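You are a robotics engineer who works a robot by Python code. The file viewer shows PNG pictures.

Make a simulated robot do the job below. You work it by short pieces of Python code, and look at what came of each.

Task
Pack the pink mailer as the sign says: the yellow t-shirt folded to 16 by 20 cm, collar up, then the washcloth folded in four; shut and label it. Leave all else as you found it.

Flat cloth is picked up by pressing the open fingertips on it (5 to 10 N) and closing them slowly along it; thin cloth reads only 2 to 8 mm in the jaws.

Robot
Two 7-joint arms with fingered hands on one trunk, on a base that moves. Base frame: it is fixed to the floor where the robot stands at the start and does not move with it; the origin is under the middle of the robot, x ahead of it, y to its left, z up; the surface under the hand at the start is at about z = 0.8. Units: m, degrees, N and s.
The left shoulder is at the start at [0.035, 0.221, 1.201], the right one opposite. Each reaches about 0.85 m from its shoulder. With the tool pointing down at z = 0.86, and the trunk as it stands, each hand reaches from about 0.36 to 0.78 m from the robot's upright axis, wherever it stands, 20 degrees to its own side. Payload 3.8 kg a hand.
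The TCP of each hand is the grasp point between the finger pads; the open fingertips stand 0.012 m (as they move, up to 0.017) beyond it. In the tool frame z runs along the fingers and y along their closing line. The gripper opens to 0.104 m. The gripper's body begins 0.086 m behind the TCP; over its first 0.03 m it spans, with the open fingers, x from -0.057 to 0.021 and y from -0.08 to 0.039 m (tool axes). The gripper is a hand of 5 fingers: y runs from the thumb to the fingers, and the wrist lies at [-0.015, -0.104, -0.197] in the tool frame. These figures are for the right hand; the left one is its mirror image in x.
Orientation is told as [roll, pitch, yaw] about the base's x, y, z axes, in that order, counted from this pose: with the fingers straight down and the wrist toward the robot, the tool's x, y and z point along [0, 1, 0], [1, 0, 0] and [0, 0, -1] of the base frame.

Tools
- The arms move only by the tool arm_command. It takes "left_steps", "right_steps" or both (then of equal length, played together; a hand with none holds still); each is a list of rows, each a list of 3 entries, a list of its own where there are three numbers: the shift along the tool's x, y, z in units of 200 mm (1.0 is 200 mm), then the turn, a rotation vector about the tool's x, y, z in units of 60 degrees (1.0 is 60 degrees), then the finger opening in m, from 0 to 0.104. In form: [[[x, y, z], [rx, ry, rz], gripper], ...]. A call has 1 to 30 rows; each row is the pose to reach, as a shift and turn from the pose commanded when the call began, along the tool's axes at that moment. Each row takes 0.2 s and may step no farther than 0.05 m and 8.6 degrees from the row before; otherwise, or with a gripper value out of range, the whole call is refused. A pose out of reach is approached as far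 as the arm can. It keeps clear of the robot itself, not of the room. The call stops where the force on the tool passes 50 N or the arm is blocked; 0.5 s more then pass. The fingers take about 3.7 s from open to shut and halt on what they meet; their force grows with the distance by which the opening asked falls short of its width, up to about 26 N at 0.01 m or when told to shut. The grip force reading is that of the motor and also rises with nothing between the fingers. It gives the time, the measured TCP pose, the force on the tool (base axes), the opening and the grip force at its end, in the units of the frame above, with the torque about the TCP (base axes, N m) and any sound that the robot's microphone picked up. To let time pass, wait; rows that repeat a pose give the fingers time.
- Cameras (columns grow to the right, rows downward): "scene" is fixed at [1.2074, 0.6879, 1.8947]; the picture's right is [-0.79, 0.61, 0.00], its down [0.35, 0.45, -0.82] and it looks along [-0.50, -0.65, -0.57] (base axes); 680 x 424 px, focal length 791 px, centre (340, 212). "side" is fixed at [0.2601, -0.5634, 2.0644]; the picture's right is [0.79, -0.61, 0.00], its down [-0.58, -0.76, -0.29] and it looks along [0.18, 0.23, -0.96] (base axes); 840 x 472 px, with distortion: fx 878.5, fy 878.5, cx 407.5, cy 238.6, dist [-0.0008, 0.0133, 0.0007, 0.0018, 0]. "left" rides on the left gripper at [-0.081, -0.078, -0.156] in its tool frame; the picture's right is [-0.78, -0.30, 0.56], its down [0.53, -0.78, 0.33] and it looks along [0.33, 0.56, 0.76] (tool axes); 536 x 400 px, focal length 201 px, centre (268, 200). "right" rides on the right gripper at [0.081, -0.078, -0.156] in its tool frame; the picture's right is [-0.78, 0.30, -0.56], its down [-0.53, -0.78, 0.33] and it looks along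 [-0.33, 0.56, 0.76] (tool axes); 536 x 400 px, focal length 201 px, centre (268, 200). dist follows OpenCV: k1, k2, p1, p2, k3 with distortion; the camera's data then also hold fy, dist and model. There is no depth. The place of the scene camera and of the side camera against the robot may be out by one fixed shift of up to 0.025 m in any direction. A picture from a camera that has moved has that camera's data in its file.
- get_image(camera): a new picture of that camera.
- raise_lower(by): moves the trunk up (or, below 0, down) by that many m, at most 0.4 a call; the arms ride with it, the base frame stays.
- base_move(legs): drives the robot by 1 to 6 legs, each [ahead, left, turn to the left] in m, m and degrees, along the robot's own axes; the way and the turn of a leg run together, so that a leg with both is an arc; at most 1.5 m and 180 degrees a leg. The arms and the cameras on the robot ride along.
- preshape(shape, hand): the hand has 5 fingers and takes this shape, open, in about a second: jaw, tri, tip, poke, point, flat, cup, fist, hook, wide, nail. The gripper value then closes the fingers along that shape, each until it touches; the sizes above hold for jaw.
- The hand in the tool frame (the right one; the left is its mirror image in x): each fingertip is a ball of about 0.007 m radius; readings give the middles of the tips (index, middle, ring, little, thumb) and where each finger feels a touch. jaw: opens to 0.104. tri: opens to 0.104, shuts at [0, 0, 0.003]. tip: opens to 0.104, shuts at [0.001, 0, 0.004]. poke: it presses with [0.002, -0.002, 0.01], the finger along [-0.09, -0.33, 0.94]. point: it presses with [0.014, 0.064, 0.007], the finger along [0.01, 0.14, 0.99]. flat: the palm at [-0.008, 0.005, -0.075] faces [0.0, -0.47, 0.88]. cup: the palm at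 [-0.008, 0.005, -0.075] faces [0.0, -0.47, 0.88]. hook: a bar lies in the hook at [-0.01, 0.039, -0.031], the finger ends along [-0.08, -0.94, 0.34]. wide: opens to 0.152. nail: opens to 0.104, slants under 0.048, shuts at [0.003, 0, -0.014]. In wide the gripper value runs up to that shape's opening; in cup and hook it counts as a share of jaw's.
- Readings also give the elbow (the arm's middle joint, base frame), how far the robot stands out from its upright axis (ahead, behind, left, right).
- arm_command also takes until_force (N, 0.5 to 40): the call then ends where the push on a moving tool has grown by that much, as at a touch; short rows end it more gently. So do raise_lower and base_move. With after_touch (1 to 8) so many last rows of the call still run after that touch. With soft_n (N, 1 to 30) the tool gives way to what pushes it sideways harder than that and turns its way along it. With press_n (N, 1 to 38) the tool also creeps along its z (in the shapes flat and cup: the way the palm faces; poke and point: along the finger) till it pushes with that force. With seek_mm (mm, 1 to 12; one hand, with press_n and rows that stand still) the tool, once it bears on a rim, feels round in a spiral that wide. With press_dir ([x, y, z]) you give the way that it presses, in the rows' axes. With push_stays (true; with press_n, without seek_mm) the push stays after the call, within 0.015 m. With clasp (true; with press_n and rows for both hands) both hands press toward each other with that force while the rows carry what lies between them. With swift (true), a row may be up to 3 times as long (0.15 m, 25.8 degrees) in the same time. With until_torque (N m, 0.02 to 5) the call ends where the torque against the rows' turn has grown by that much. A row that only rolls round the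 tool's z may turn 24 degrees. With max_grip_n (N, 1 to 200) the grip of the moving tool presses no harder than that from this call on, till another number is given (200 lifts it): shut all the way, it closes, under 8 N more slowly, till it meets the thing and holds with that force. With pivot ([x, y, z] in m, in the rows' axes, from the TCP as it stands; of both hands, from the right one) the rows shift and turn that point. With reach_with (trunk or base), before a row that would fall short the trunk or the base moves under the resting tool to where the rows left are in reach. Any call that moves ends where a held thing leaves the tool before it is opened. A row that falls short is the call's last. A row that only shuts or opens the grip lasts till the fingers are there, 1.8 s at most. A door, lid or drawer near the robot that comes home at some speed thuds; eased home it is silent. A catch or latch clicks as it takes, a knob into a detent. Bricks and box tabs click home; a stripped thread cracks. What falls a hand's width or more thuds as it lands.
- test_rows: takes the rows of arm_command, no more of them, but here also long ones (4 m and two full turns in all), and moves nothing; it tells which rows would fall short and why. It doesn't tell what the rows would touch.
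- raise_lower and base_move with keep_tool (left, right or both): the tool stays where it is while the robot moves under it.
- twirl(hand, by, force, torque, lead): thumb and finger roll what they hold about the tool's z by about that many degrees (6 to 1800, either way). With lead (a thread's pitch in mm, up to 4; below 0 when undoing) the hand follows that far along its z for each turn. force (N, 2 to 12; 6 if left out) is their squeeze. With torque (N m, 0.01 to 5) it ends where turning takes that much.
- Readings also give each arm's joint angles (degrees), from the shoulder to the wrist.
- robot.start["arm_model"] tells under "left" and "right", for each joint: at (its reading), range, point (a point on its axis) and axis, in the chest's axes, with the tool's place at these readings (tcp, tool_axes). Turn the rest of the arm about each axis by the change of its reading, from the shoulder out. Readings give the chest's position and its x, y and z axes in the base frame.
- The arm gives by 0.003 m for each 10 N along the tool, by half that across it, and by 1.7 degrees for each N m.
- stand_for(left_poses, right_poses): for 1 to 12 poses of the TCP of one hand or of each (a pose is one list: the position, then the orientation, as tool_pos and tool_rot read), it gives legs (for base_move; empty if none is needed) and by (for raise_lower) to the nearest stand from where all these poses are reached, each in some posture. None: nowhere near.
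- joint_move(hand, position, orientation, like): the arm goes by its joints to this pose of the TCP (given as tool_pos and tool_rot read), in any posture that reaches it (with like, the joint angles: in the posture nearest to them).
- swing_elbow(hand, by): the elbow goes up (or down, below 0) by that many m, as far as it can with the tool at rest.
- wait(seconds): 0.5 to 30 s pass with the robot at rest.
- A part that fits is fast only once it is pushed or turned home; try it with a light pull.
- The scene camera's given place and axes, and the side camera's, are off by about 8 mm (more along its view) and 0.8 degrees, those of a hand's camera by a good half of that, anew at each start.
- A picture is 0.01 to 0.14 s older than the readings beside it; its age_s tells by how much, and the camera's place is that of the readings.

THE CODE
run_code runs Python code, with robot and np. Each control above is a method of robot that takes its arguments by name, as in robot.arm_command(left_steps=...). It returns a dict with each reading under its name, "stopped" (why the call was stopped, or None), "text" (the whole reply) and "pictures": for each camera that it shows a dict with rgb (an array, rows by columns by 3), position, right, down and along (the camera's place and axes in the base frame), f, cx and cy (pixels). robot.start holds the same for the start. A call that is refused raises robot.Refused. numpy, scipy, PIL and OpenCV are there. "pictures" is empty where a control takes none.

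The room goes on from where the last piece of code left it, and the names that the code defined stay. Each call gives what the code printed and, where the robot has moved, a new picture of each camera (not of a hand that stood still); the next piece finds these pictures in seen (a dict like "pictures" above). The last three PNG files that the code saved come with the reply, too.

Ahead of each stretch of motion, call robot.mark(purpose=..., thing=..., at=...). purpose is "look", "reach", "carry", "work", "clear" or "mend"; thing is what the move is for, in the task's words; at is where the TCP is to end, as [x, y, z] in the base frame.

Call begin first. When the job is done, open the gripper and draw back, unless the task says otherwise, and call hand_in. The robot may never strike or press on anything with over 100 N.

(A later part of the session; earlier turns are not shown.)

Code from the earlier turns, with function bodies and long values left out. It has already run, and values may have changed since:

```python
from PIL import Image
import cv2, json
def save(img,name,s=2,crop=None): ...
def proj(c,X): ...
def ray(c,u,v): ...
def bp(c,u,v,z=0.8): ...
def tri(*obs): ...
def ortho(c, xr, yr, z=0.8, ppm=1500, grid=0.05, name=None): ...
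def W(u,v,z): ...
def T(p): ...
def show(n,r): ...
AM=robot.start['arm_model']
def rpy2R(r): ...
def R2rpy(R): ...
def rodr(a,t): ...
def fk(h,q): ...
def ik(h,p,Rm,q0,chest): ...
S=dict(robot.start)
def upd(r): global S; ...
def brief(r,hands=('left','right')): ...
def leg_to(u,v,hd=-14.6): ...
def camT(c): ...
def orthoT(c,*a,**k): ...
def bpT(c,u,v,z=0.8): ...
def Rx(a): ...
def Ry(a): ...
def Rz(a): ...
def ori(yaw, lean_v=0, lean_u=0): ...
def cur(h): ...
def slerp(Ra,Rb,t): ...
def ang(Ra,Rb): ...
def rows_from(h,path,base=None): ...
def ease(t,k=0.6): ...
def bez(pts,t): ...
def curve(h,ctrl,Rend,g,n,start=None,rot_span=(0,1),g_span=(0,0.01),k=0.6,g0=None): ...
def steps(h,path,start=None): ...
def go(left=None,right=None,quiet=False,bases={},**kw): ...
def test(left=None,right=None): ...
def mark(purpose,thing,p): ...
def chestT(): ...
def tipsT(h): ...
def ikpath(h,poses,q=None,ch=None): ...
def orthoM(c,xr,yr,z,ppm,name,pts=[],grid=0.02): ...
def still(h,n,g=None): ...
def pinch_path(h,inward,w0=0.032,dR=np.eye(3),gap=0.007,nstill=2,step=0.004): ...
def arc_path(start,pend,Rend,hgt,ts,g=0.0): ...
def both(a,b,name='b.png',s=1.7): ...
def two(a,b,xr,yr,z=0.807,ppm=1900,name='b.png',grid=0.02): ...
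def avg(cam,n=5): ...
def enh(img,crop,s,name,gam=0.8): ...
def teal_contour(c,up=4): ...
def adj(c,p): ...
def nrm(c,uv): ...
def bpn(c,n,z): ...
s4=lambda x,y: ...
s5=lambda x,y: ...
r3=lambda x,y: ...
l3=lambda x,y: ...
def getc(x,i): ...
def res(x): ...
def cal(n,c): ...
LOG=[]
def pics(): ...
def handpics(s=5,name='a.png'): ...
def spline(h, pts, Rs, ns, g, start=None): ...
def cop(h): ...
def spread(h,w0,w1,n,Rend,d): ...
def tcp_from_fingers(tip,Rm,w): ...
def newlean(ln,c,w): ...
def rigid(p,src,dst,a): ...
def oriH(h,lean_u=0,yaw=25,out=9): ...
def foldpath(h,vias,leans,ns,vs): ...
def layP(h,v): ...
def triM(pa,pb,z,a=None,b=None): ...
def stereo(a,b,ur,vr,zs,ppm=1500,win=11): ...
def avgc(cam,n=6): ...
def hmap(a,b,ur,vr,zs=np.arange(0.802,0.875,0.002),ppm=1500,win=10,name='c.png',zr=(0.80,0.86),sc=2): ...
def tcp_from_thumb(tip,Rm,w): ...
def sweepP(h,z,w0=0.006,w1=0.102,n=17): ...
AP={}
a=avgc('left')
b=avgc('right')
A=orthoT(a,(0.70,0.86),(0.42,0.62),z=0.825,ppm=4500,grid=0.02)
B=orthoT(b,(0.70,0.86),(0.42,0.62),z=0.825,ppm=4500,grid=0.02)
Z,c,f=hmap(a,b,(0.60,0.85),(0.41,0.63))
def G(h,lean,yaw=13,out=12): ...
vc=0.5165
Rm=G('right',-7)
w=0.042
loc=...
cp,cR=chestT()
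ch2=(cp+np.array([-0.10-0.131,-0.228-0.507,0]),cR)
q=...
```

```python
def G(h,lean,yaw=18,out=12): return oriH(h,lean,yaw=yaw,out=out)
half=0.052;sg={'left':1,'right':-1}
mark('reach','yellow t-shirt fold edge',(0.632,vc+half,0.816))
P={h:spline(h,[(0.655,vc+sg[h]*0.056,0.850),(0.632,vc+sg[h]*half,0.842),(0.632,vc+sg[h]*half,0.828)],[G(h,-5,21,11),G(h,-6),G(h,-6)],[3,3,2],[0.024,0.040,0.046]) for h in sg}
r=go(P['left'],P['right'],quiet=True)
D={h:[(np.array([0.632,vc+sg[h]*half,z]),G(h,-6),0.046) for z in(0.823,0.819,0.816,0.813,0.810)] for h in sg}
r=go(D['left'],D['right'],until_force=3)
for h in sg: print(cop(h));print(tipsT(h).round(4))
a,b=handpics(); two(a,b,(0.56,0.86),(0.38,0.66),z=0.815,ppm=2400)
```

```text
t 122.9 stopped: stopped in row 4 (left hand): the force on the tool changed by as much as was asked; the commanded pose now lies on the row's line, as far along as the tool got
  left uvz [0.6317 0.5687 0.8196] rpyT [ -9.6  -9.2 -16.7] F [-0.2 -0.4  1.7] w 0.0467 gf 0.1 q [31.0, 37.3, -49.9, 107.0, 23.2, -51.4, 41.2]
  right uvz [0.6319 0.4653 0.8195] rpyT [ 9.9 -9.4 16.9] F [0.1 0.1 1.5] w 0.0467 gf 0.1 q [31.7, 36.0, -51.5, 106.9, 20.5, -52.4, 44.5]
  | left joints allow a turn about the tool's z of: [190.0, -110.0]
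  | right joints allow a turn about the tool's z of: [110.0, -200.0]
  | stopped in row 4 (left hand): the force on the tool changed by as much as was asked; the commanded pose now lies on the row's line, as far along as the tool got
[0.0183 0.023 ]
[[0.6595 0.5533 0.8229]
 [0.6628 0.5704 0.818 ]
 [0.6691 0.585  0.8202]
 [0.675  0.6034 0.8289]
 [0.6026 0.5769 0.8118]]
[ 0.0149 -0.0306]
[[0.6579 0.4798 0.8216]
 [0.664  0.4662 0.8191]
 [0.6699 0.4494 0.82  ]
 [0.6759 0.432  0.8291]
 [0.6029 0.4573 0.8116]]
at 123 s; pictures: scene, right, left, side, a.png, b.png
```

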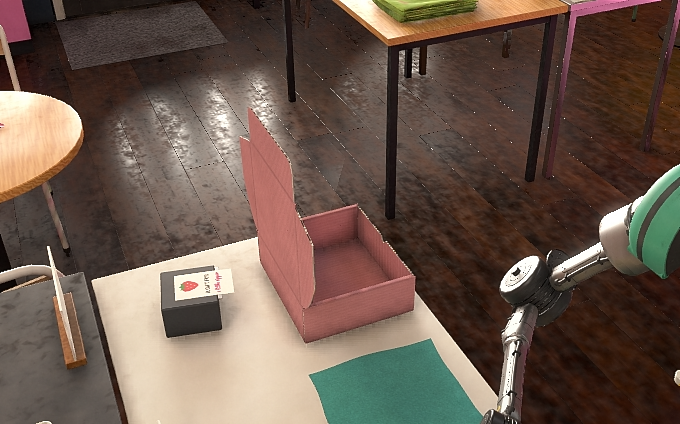

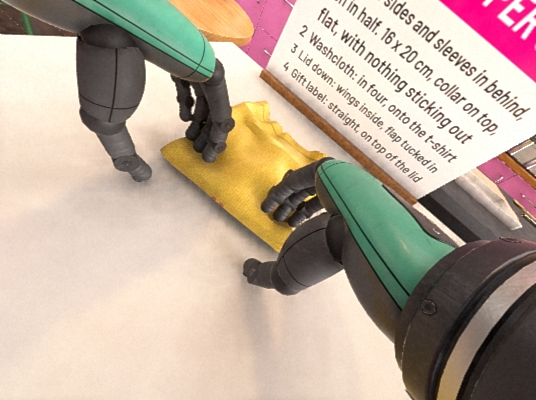

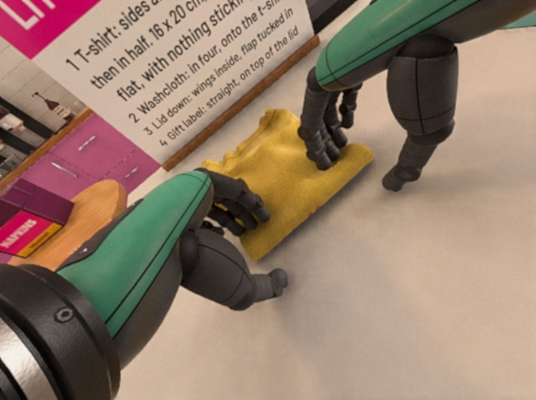

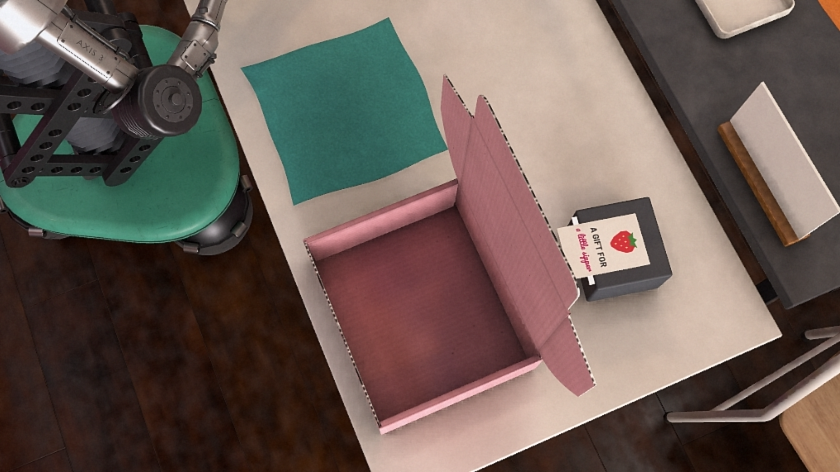

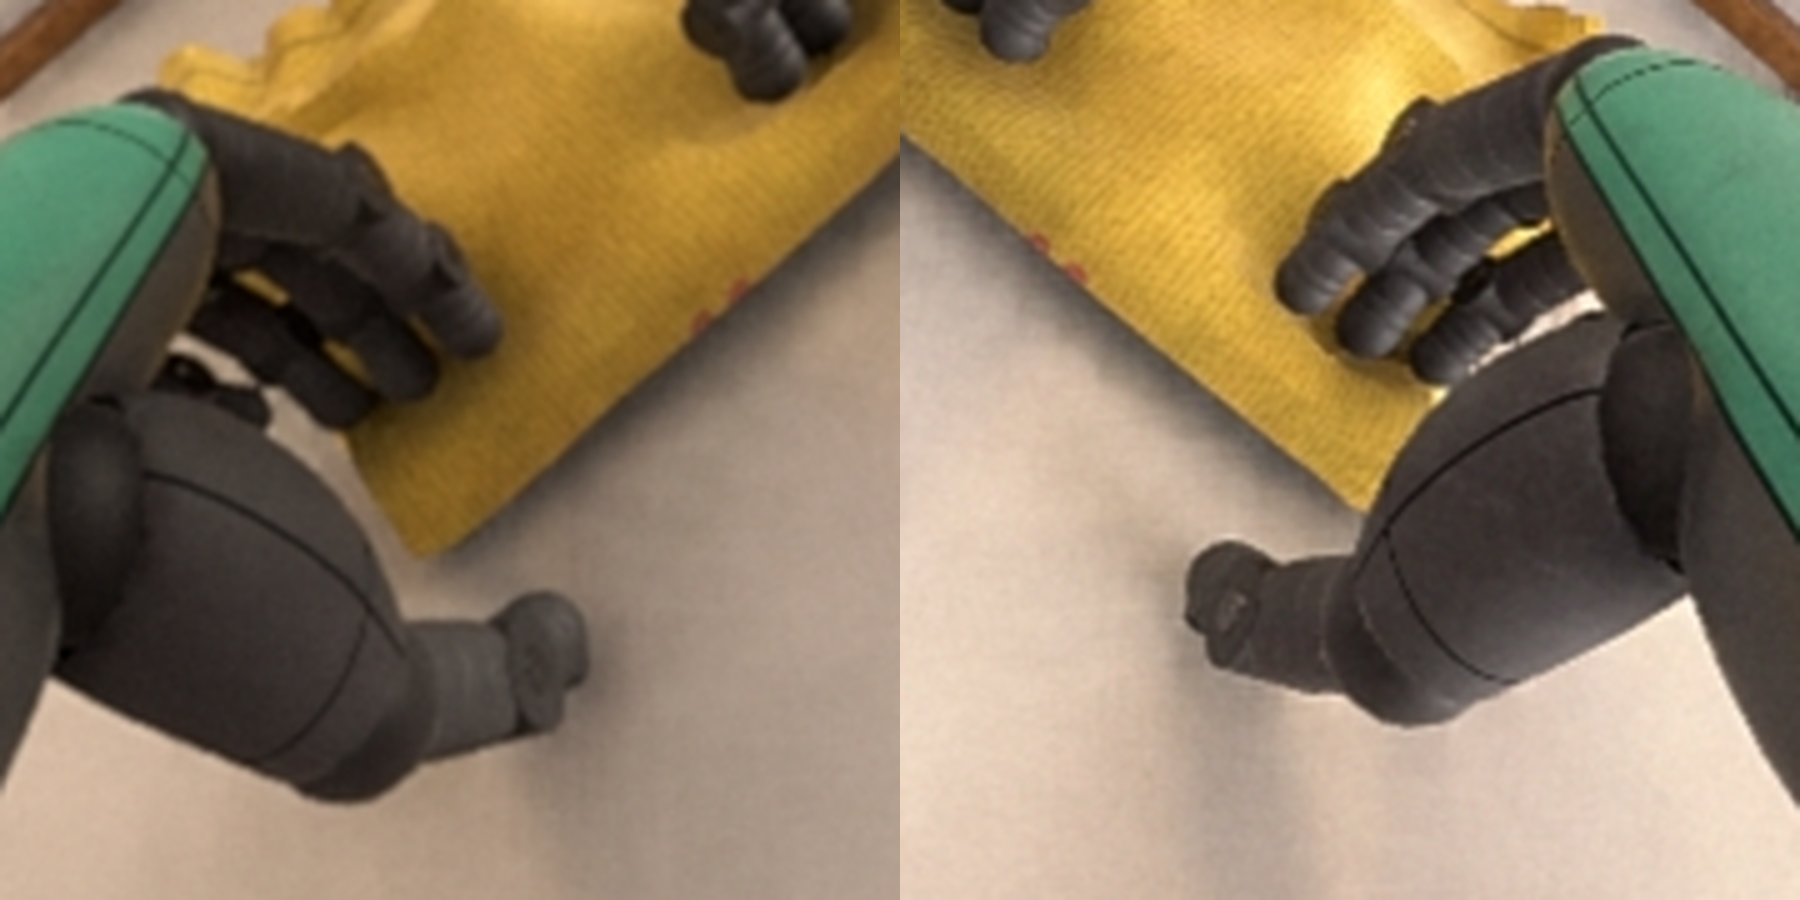

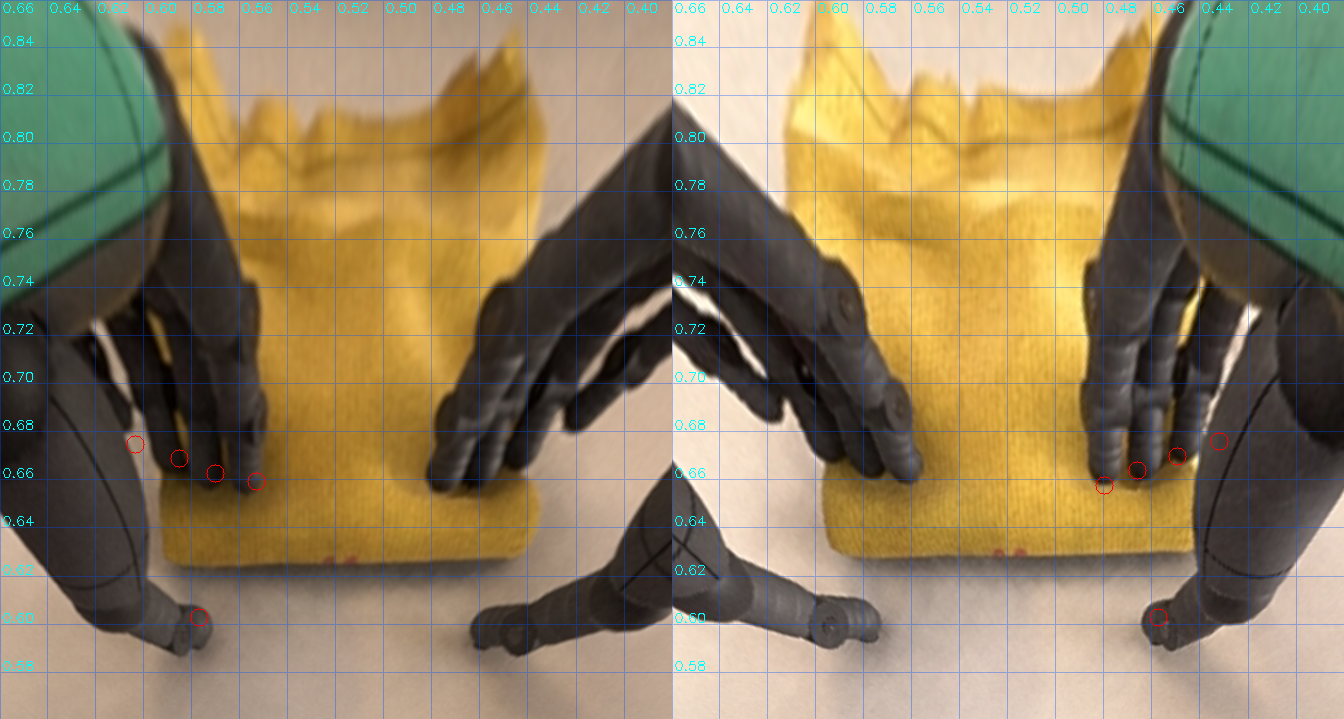

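```python
def scoop(h,w0=0.046,wend=0.016,step=0.0046):
    mid=tipsT(h)[1].copy();p0,Ra=cur(h);out=[]
    loc=lambda w:np.array([0.011*sg[h],w/2+0.007,0.005])
    off=p0-(mid-Ra@loc(w0))
    n=int(round(w0/step))
    for i in range(1,n+1):
        w=w0*(1-i/n);we=max(w,wend);s=(w0-we)/(w0-wend)
        Rm=G(h,-8.5-9*s**1.5)
        out.append((mid-Rm@loc(we)+off,Rm,w))
    return out+[out[-1]]*2
P={h:scoop(h) for h in sg}
for p,Rm,w in P['left']: print(p.round(4),(p+Rm@[0,-max(w,0.016)/2-0.008,0.003]).round(4),round(w,4))
mark('work','yellow t-shirt fold edge',P['left'][-1][0])
r=go(P['left'],P['right'],max_grip_n=12)
for h in sg:
    t=tipsT(h);print(t.round(4),np.linalg.norm(t[0]-t[4]),np.linalg.norm(t[1]-t[4]))
a,b=handpics()
```

```text
[0.6339 0.5677 0.8184] [0.6074 0.5748 0.8094] 0.0414
[0.636  0.5669 0.8184] [0.6118 0.5734 0.8095] 0.0368
[0.6382 0.5662 0.8183] [0.6163 0.5719 0.8095] 0.0322
[0.6403 0.5655 0.8183] [0.6208 0.5705 0.8095] 0.0276
[0.6424 0.5647 0.8183] [0.6252 0.5691 0.8096] 0.023
[0.6446 0.564  0.8183] [0.6297 0.5677 0.8099] 0.0184
[0.6457 0.5637 0.8184] [0.6321 0.567  0.8101] 0.0138
[0.6457 0.5637 0.8184] [0.6321 0.567  0.8101] 0.0092
[0.6457 0.5637 0.8184] [0.6321 0.567  0.8101] 0.0046
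[0.6457 0.5637 0.8184] [0.6321 0.567  0.8101] 0.0
[0.6457 0.5637 0.8184] [0.6321 0.567  0.8101] 0.0
[0.6457 0.5637 0.8184] [0.6321 0.567  0.8101] 0.0
t 126.8 stopped: None
  left uvz [0.6457 0.5632 0.8198] rpyT [ -6.7 -20.2 -14.8] F [ 0.7 -0.3  2.9] w 0.0103 gf 12.7 q [24.1, 34.4, -47.8, 107.4, 3.8, -44.4, 48.0]
  right uvz [0.6456 0.4707 0.8188] rpyT [  6.5 -20.   14.7] F [0.6 0.7 3.2] w 0.0099 gf 12.0 q [25.5, 33.1, -50.1, 107.1, 0.5, -46.9, 51.6]
  | left joints allow a turn about the tool's z of: [40.0, -90.0]
  | right joints allow a turn about the tool's z of: [90.0, -40.0]
[[0.6553 0.5541 0.8203]
 [0.6613 0.5708 0.8201]
 [0.6607 0.5882 0.8199]
 [0.6625 0.6044 0.8299]
 [0.6402 0.5624 0.8164]] 0.01773076422492831 0.023051681066681366
[[0.6558 0.4805 0.8209]
 [0.6598 0.4637 0.8175]
 [0.6601 0.4469 0.8182]
 [0.6609 0.4293 0.8283]
 [0.6373 0.4696 0.8139]] 0.022585172126862348 0.02353338054763919
at 127 s; pictures: scene, right, left, side, a.png
```

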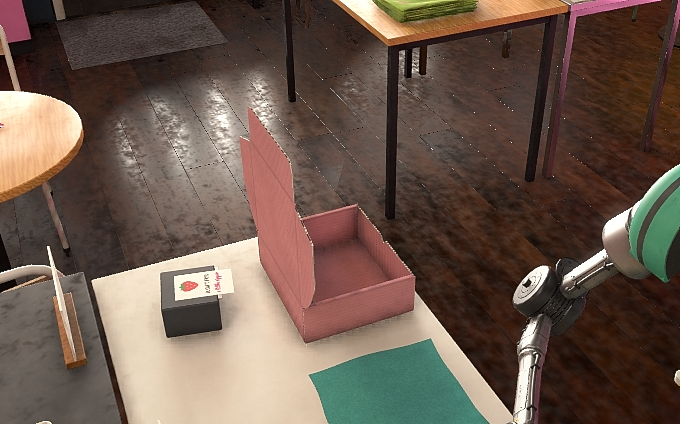

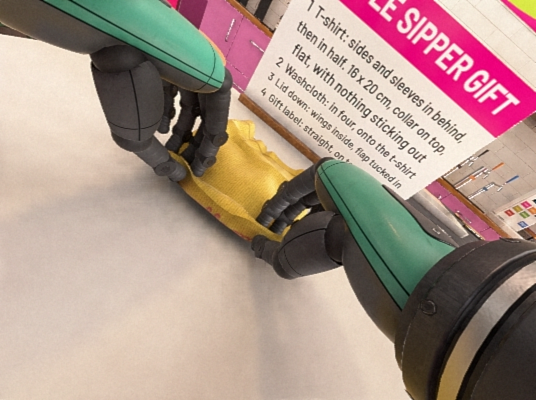

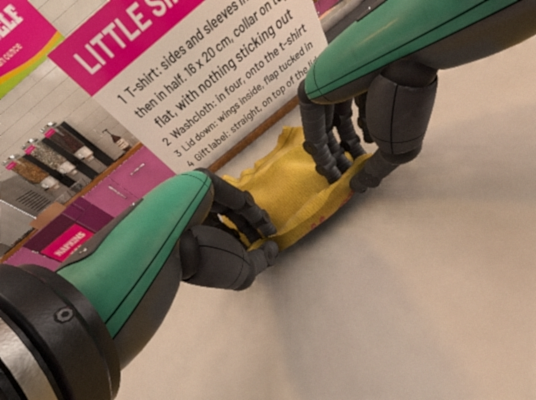

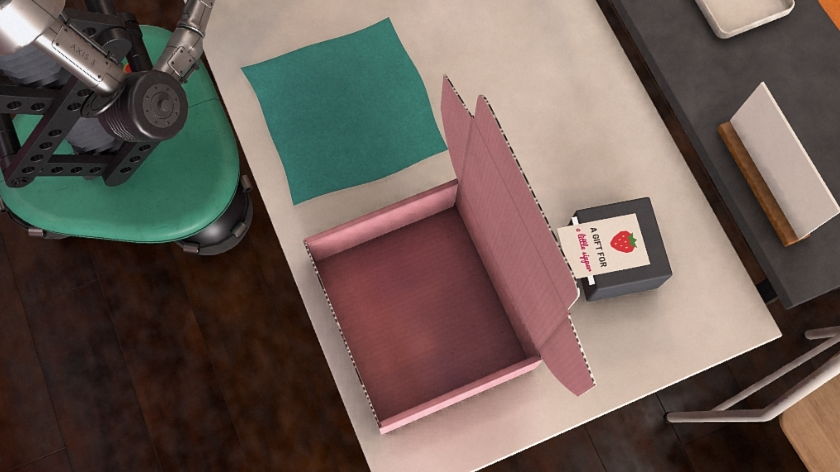

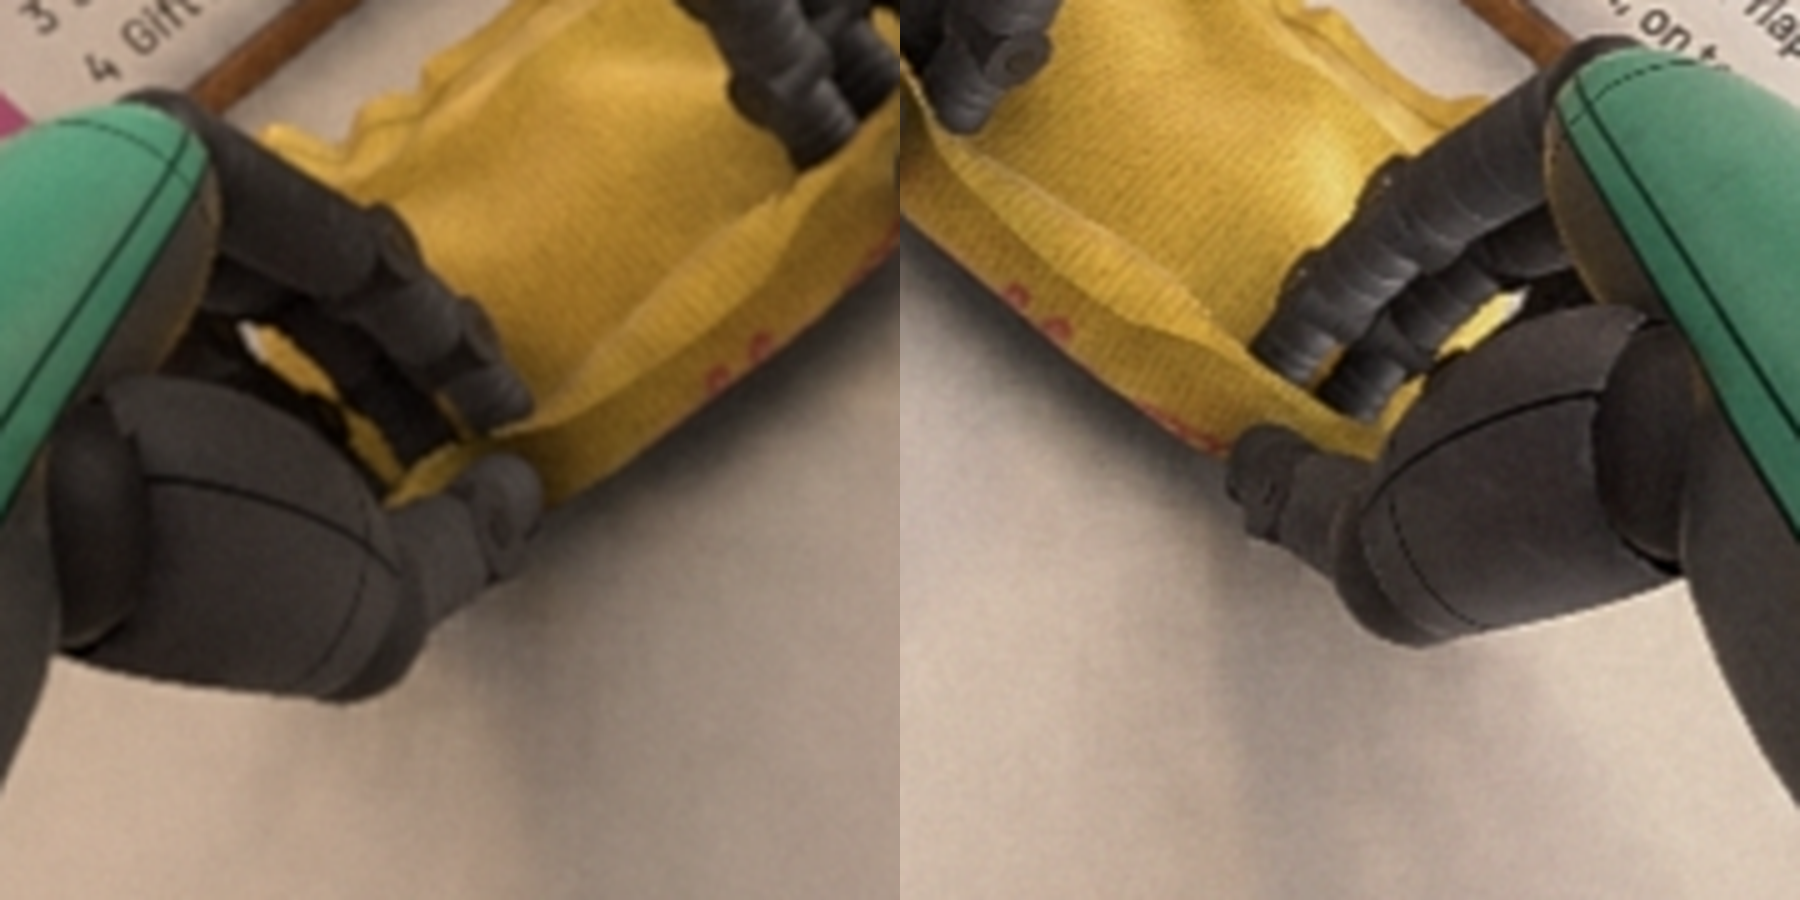

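```python
hv={h:cur(h)[0][1] for h in sg}
mark('carry','yellow t-shirt',(0.59,hv['left'],1.085))
P={h:spline(h,[(0.648,hv[h],0.838),(0.655,hv[h]+0.001*sg[h],0.90)],[G(h,-18),G(h,-18)],[2,3],0.0) for h in sg}
r=go(P['left'],P['right'])
for h in sg:
    t=tipsT(h);print(np.linalg.norm(t[0]-t[4]),np.linalg.norm(t[1]-t[4]))
a,b=handpics()
```

```text
t 128.4 stopped: None
  left uvz [0.6547 0.5646 0.8981] rpyT [ -6.3 -20.5 -15. ] F [-0.2 -0.5 -0.1] w 0.0087 gf 5.3 q [30.5, 36.1, -45.3, 115.0, 12.3, -54.7, 44.5]
  right uvz [0.6547 0.4694 0.899 ] rpyT [  6.5 -20.7  14.8] F [0.2 0.6 0.1] w 0.0087 gf 12.6 q [32.3, 35.3, -48.1, 115.0, 9.4, -56.5, 48.7]
  | left joints allow a turn about the tool's z of: [220.0, -110.0]
  | right joints allow a turn about the tool's z of: [100.0, -220.0]
0.018124568960391774 0.02261636575579728
0.02182796371629752 0.02080480713681343
at 128 s; pictures: scene, right, left, side, a.png
```

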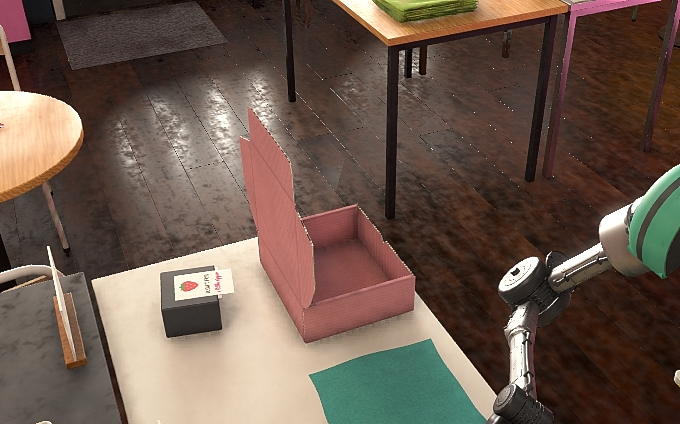

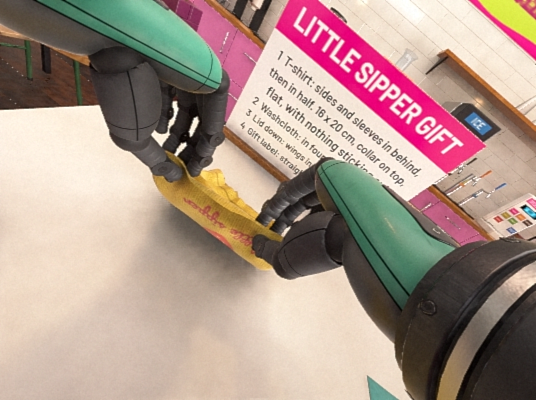

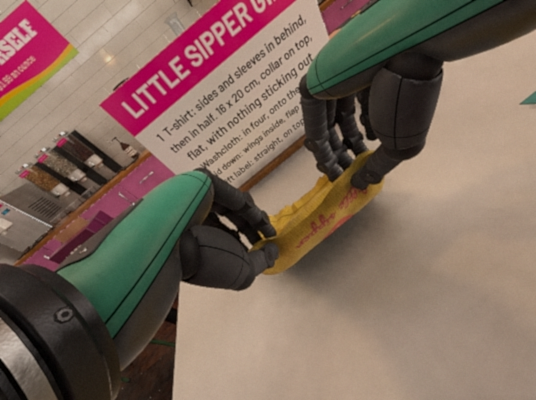

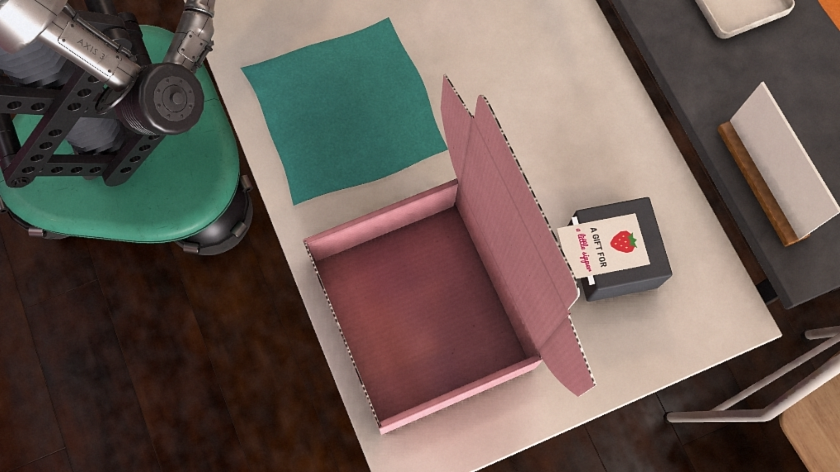

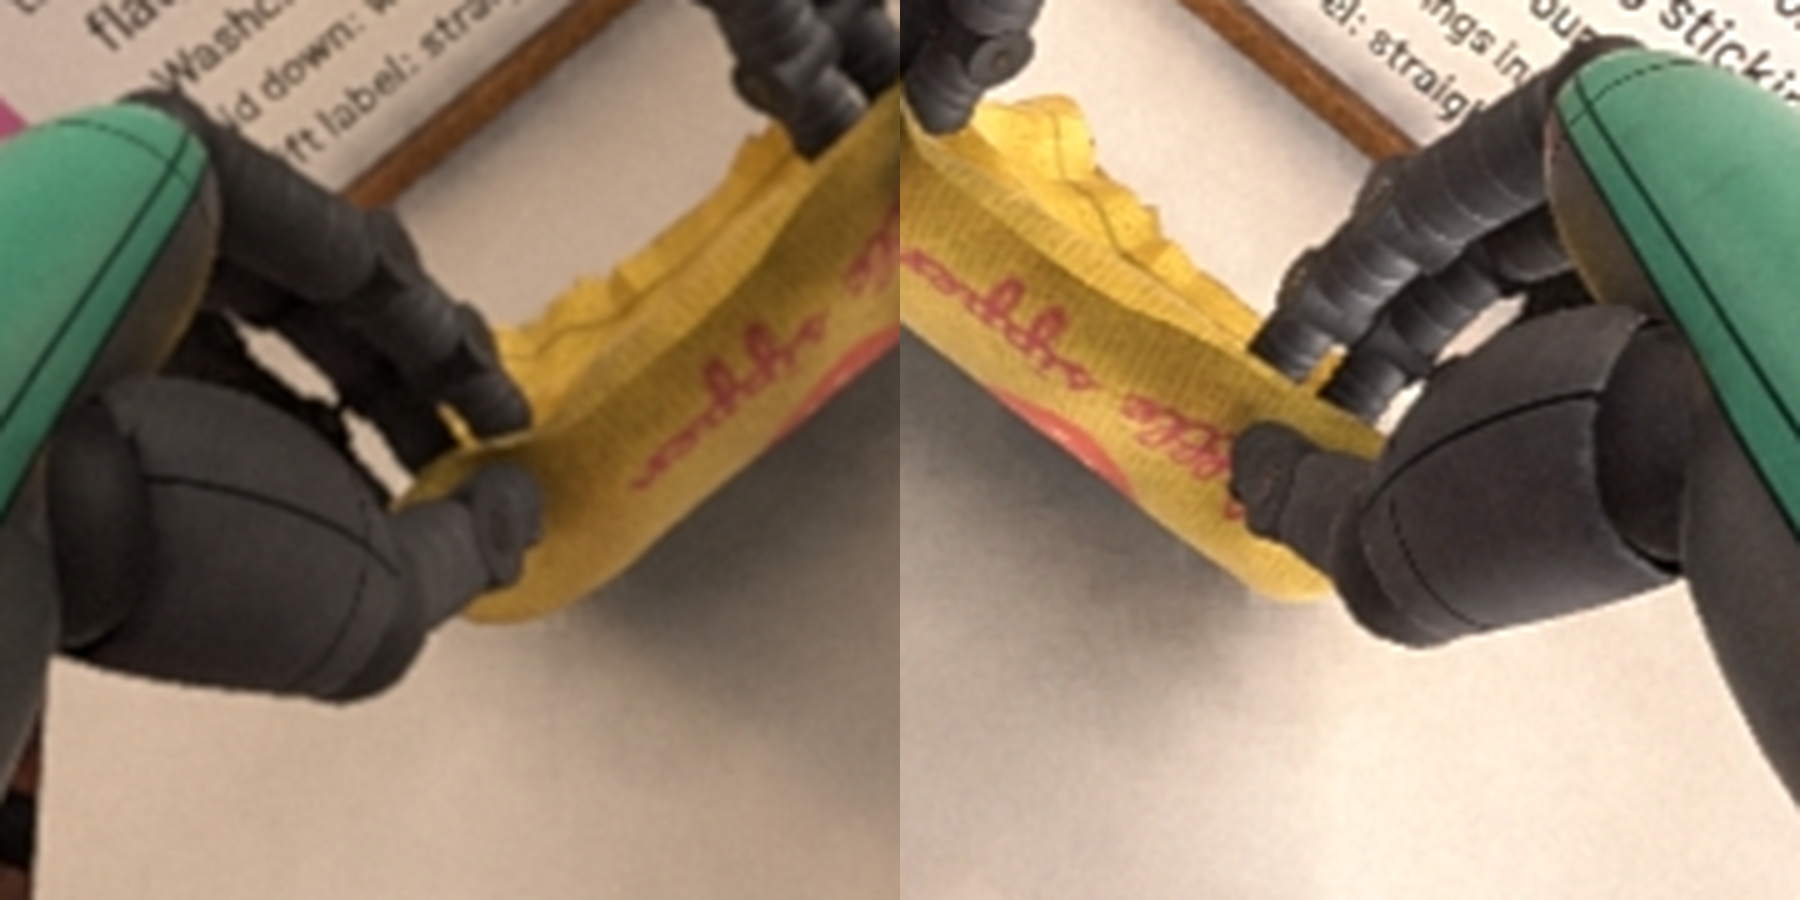

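```python
P={h:spline(h,[(0.65,hv[h]+0.001*sg[h],0.99),(0.60,hv[h]+0.001*sg[h],1.09)],[G(h,-18),G(h,-20)],[4,6],0.0) for h in sg}
print(steps('left',P['left']))
r=go(P['left'],P['right'])
for h in sg:
    t=tipsT(h);print(np.linalg.norm(t[0]-t[4]),np.linalg.norm(t[1]-t[4]))
a,b=handpics()
```

```text
(np.float64(0.0242), np.float64(0.3))
t 130.9 stopped: None
  left uvz [0.6006 0.5642 1.0901] rpyT [ -5.8 -22.4 -14.6] F [ 0.2 -0.  -0.4] w 0.0065 gf 4.9 q [47.6, 36.4, -37.3, 134.7, 28.5, -84.9, 46.4]
  right uvz [0.6007 0.47   1.0901] rpyT [  5.5 -22.1  15.1] F [0.3 0.5 0. ] w 0.0087 gf 12.3 q [49.1, 33.6, -39.6, 134.0, 25.9, -87.5, 47.7]
  | left joints allow a turn about the tool's z of: [230.0, -40.0]
  | right joints allow a turn about the tool's z of: [40.0, -230.0]
0.018613436007357608 0.0229368698823532
0.02182796371629752 0.020804807136813406
at 131 s; pictures: scene, right, left, side, a.png
```

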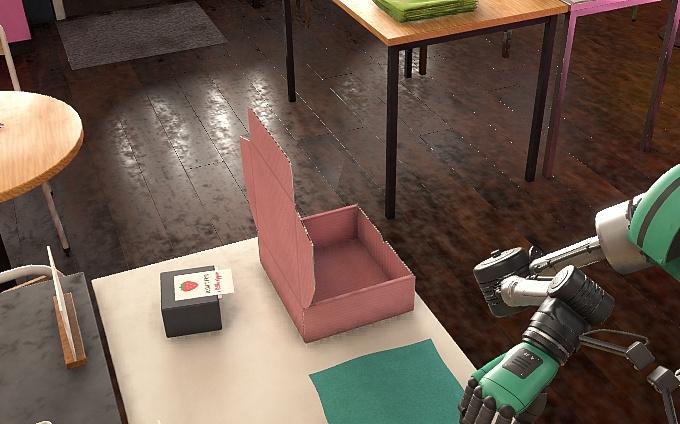

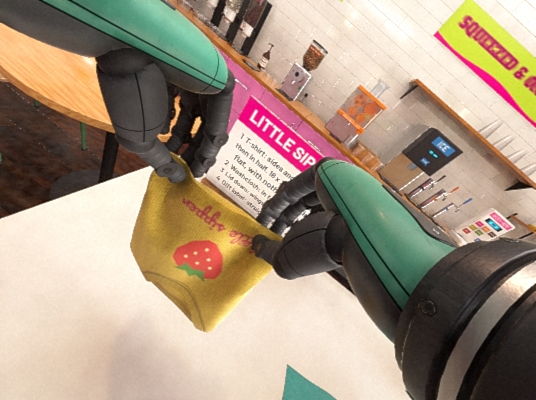

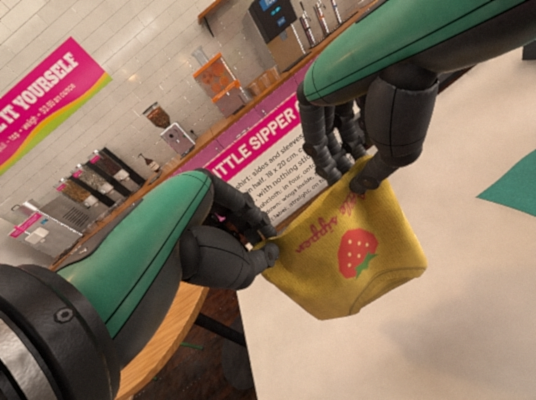

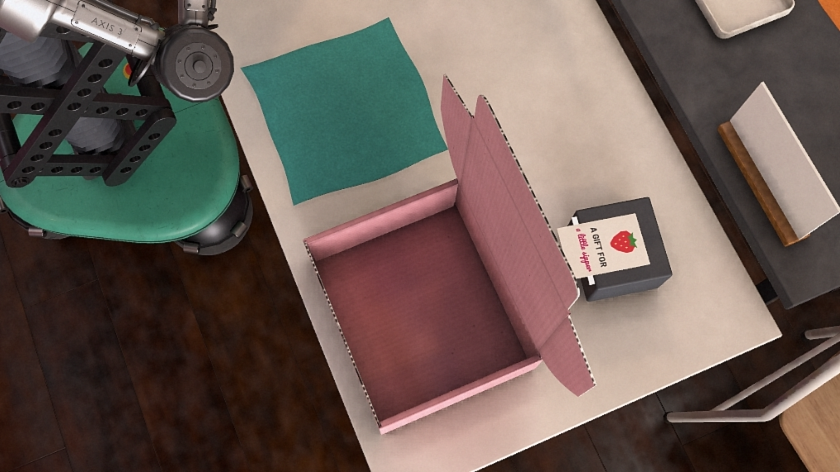

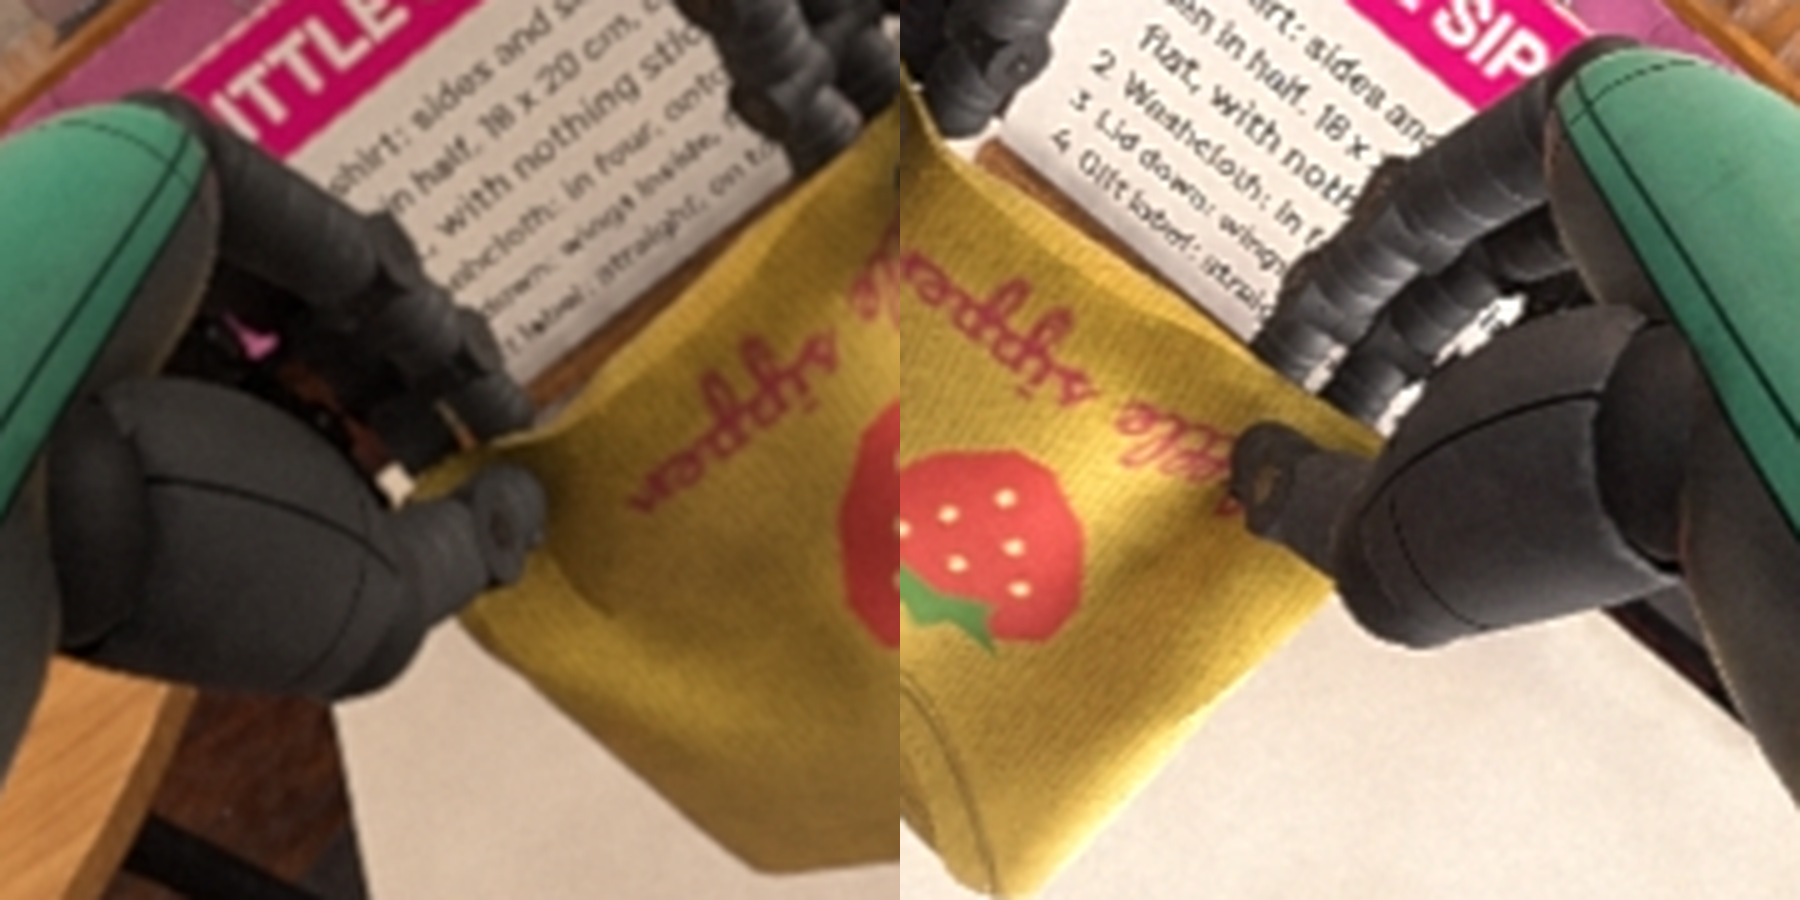

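```python
for pa,pb in[((356,313),(143,277)),((424,270),(196,329))]:
    X,e=tri((a,*pa),(b,*pb));print(T(X).round(3),e)
print(S['robot x, y, heading'],leg_to(-0.11,-0.2315))
mark('carry','yellow t-shirt',(0.36,-0.181,1.09))
r=upd(robot.base_move(legs=[leg_to(-0.11,-0.2315)]));brief(r)
x,y,hd=S['robot x, y, heading'];print(T([x,y,0]),hd)
for h in sg:
    t=tipsT(h);print(np.linalg.norm(t[0]-t[4]),np.linalg.norm(t[1]-t[4]))
a,b=pics();both(a,b)
```

```text
[0.574 0.543 0.944] [0.001, 0.001]
[0.558 0.459 0.963] [0.0008, 0.0008]
[0.2548, 0.4578, -13.7] [-0.24697207143021707, -0.7368351572547917, -0.9000000000000004]
t 137.1 stopped: None
  left uvz [ 0.3589 -0.1757  1.0898] rpyT [ -5.8 -22.3 -15.1] F [ 0.2 -0.5  0. ] w 0.0065 gf 5.3 q [47.5, 36.5, -37.2, 134.7, 28.6, -84.8, 46.4]
  right uvz [ 0.3582 -0.2704  1.0906] rpyT [  5.9 -22.4  14.4] F [-0.3  0.   0.4] w 0.0087 gf 12.0 q [48.8, 33.7, -39.4, 134.1, 25.8, -87.1, 47.8]
[-0.106 -0.233  0.   ] -14.2
0.0186134360073577 0.022936869882353172
0.021827963716297458 0.020804807136813357
at 137 s; pictures: scene, right, left, side, b.png
```

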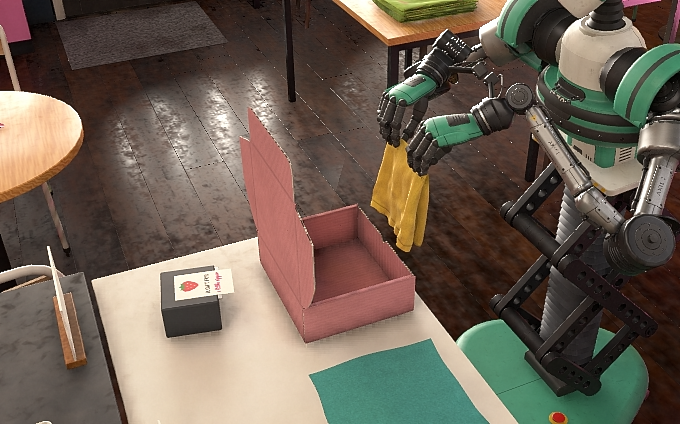

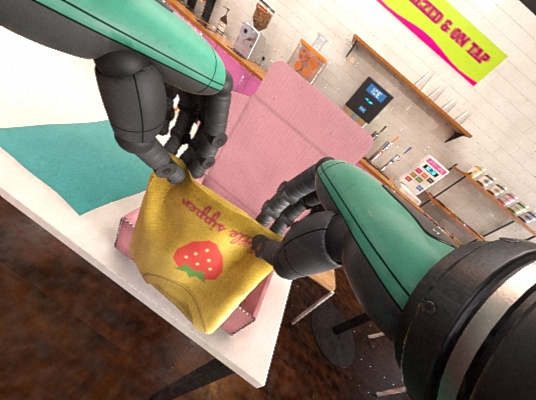

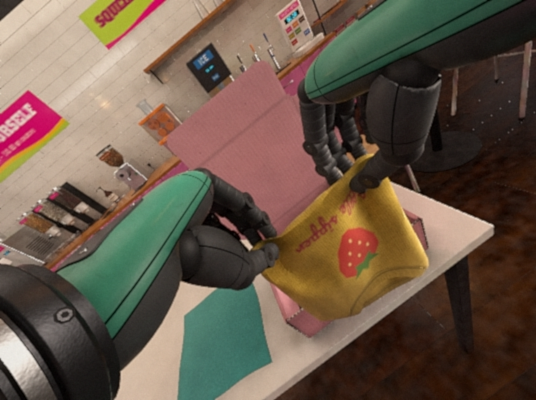

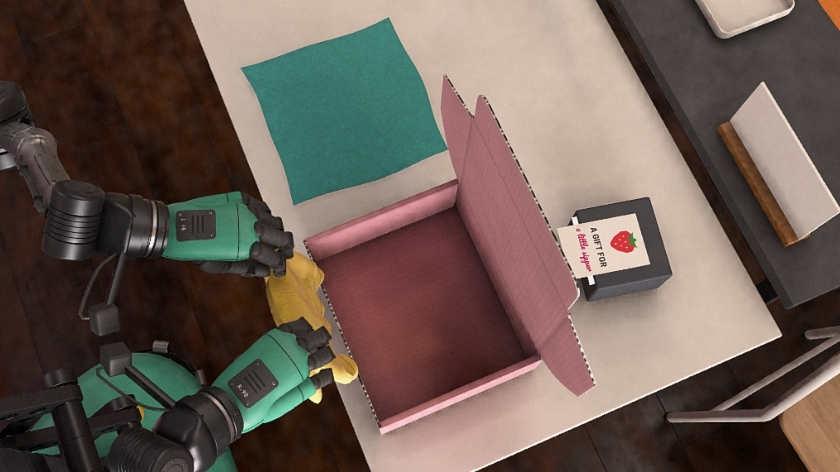

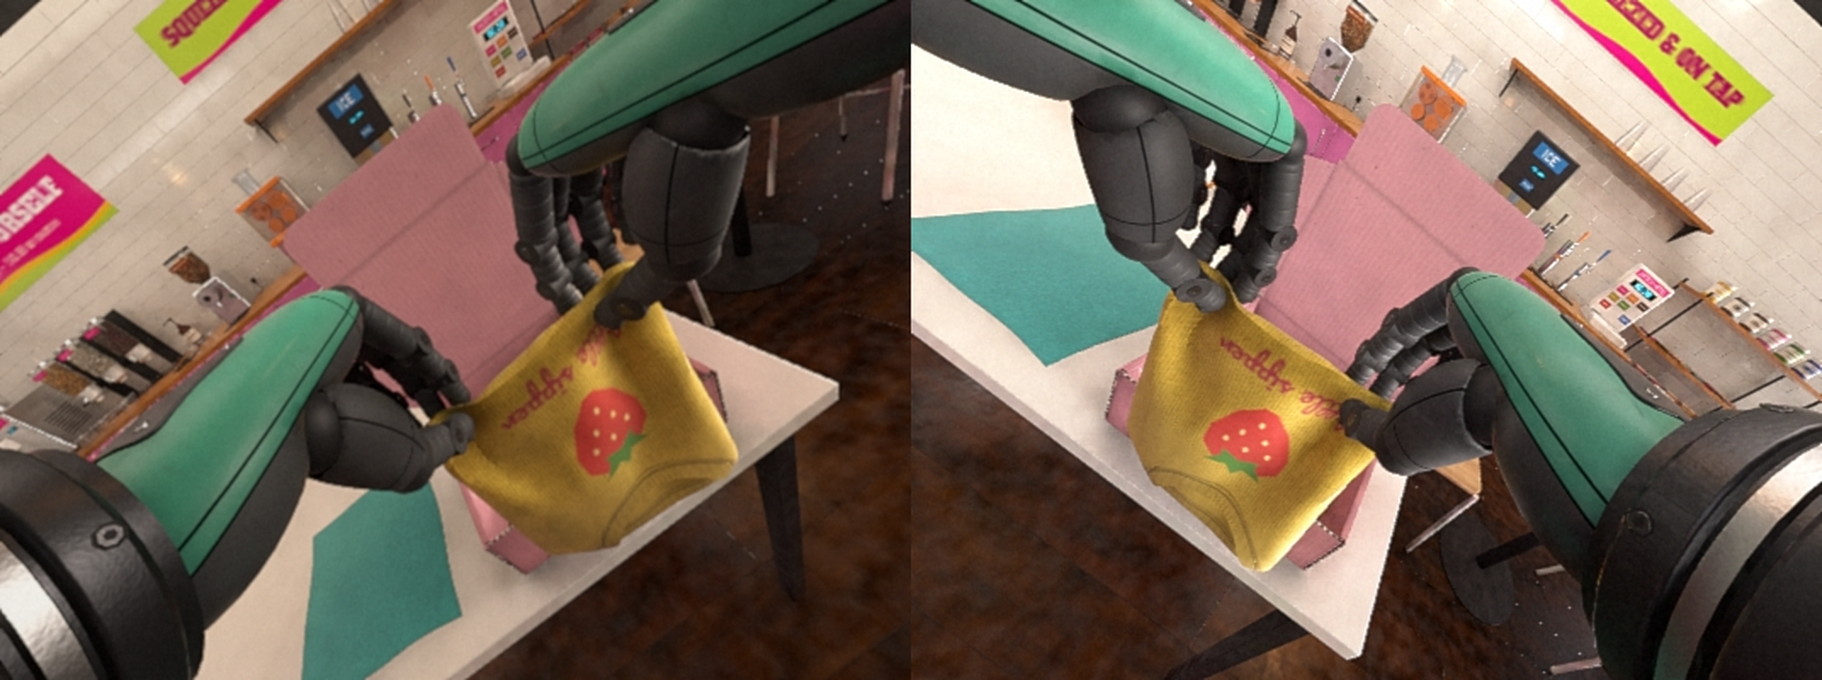

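```python
def overlay(c,box,s,pts=[],lines=[]):
    im=np.array(Image.fromarray(c['rgb']).crop(box).resize(((box[2]-box[0])*s,(box[3]-box[1])*s),Image.LANCZOS))
    f=lambda p:tuple(int(round(x)) for x in (proj(c,W(*p))-box[:2])*s)
    for p in pts: cv2.circle(im,f(p),4,(0,0,255),1)
    for L in lines:
        for p,q in zip(L[:-1],L[1:]): cv2.line(im,f(p),f(q),(0,255,0),1)
    return im
RIM=[(0.408,-0.366,0.892),(0.409,-0.090,0.892),(0.642,-0.093,0.892),(0.641,-0.369,0.892),(0.408,-0.366,0.892)]
sd=avgc('side');sc=avgc('scene')
tp=list(tipsT('left'))+list(tipsT('right'))
A=overlay(sd,(230,190,450,450),4,tp,[RIM]);B=overlay(sc,(270,90,490,350),4,tp,[RIM])
Image.fromarray(np.hstack([A,B])).save('a.png')
a,b=pics()
Image.fromarray(np.hstack([overlay(a,(220,150,480,400),3,[],[RIM]),overlay(b,(60,150,320,400),3,[],[RIM])])).save('b.png')
```

```text
at 138 s; pictures: a.png, b.png
```

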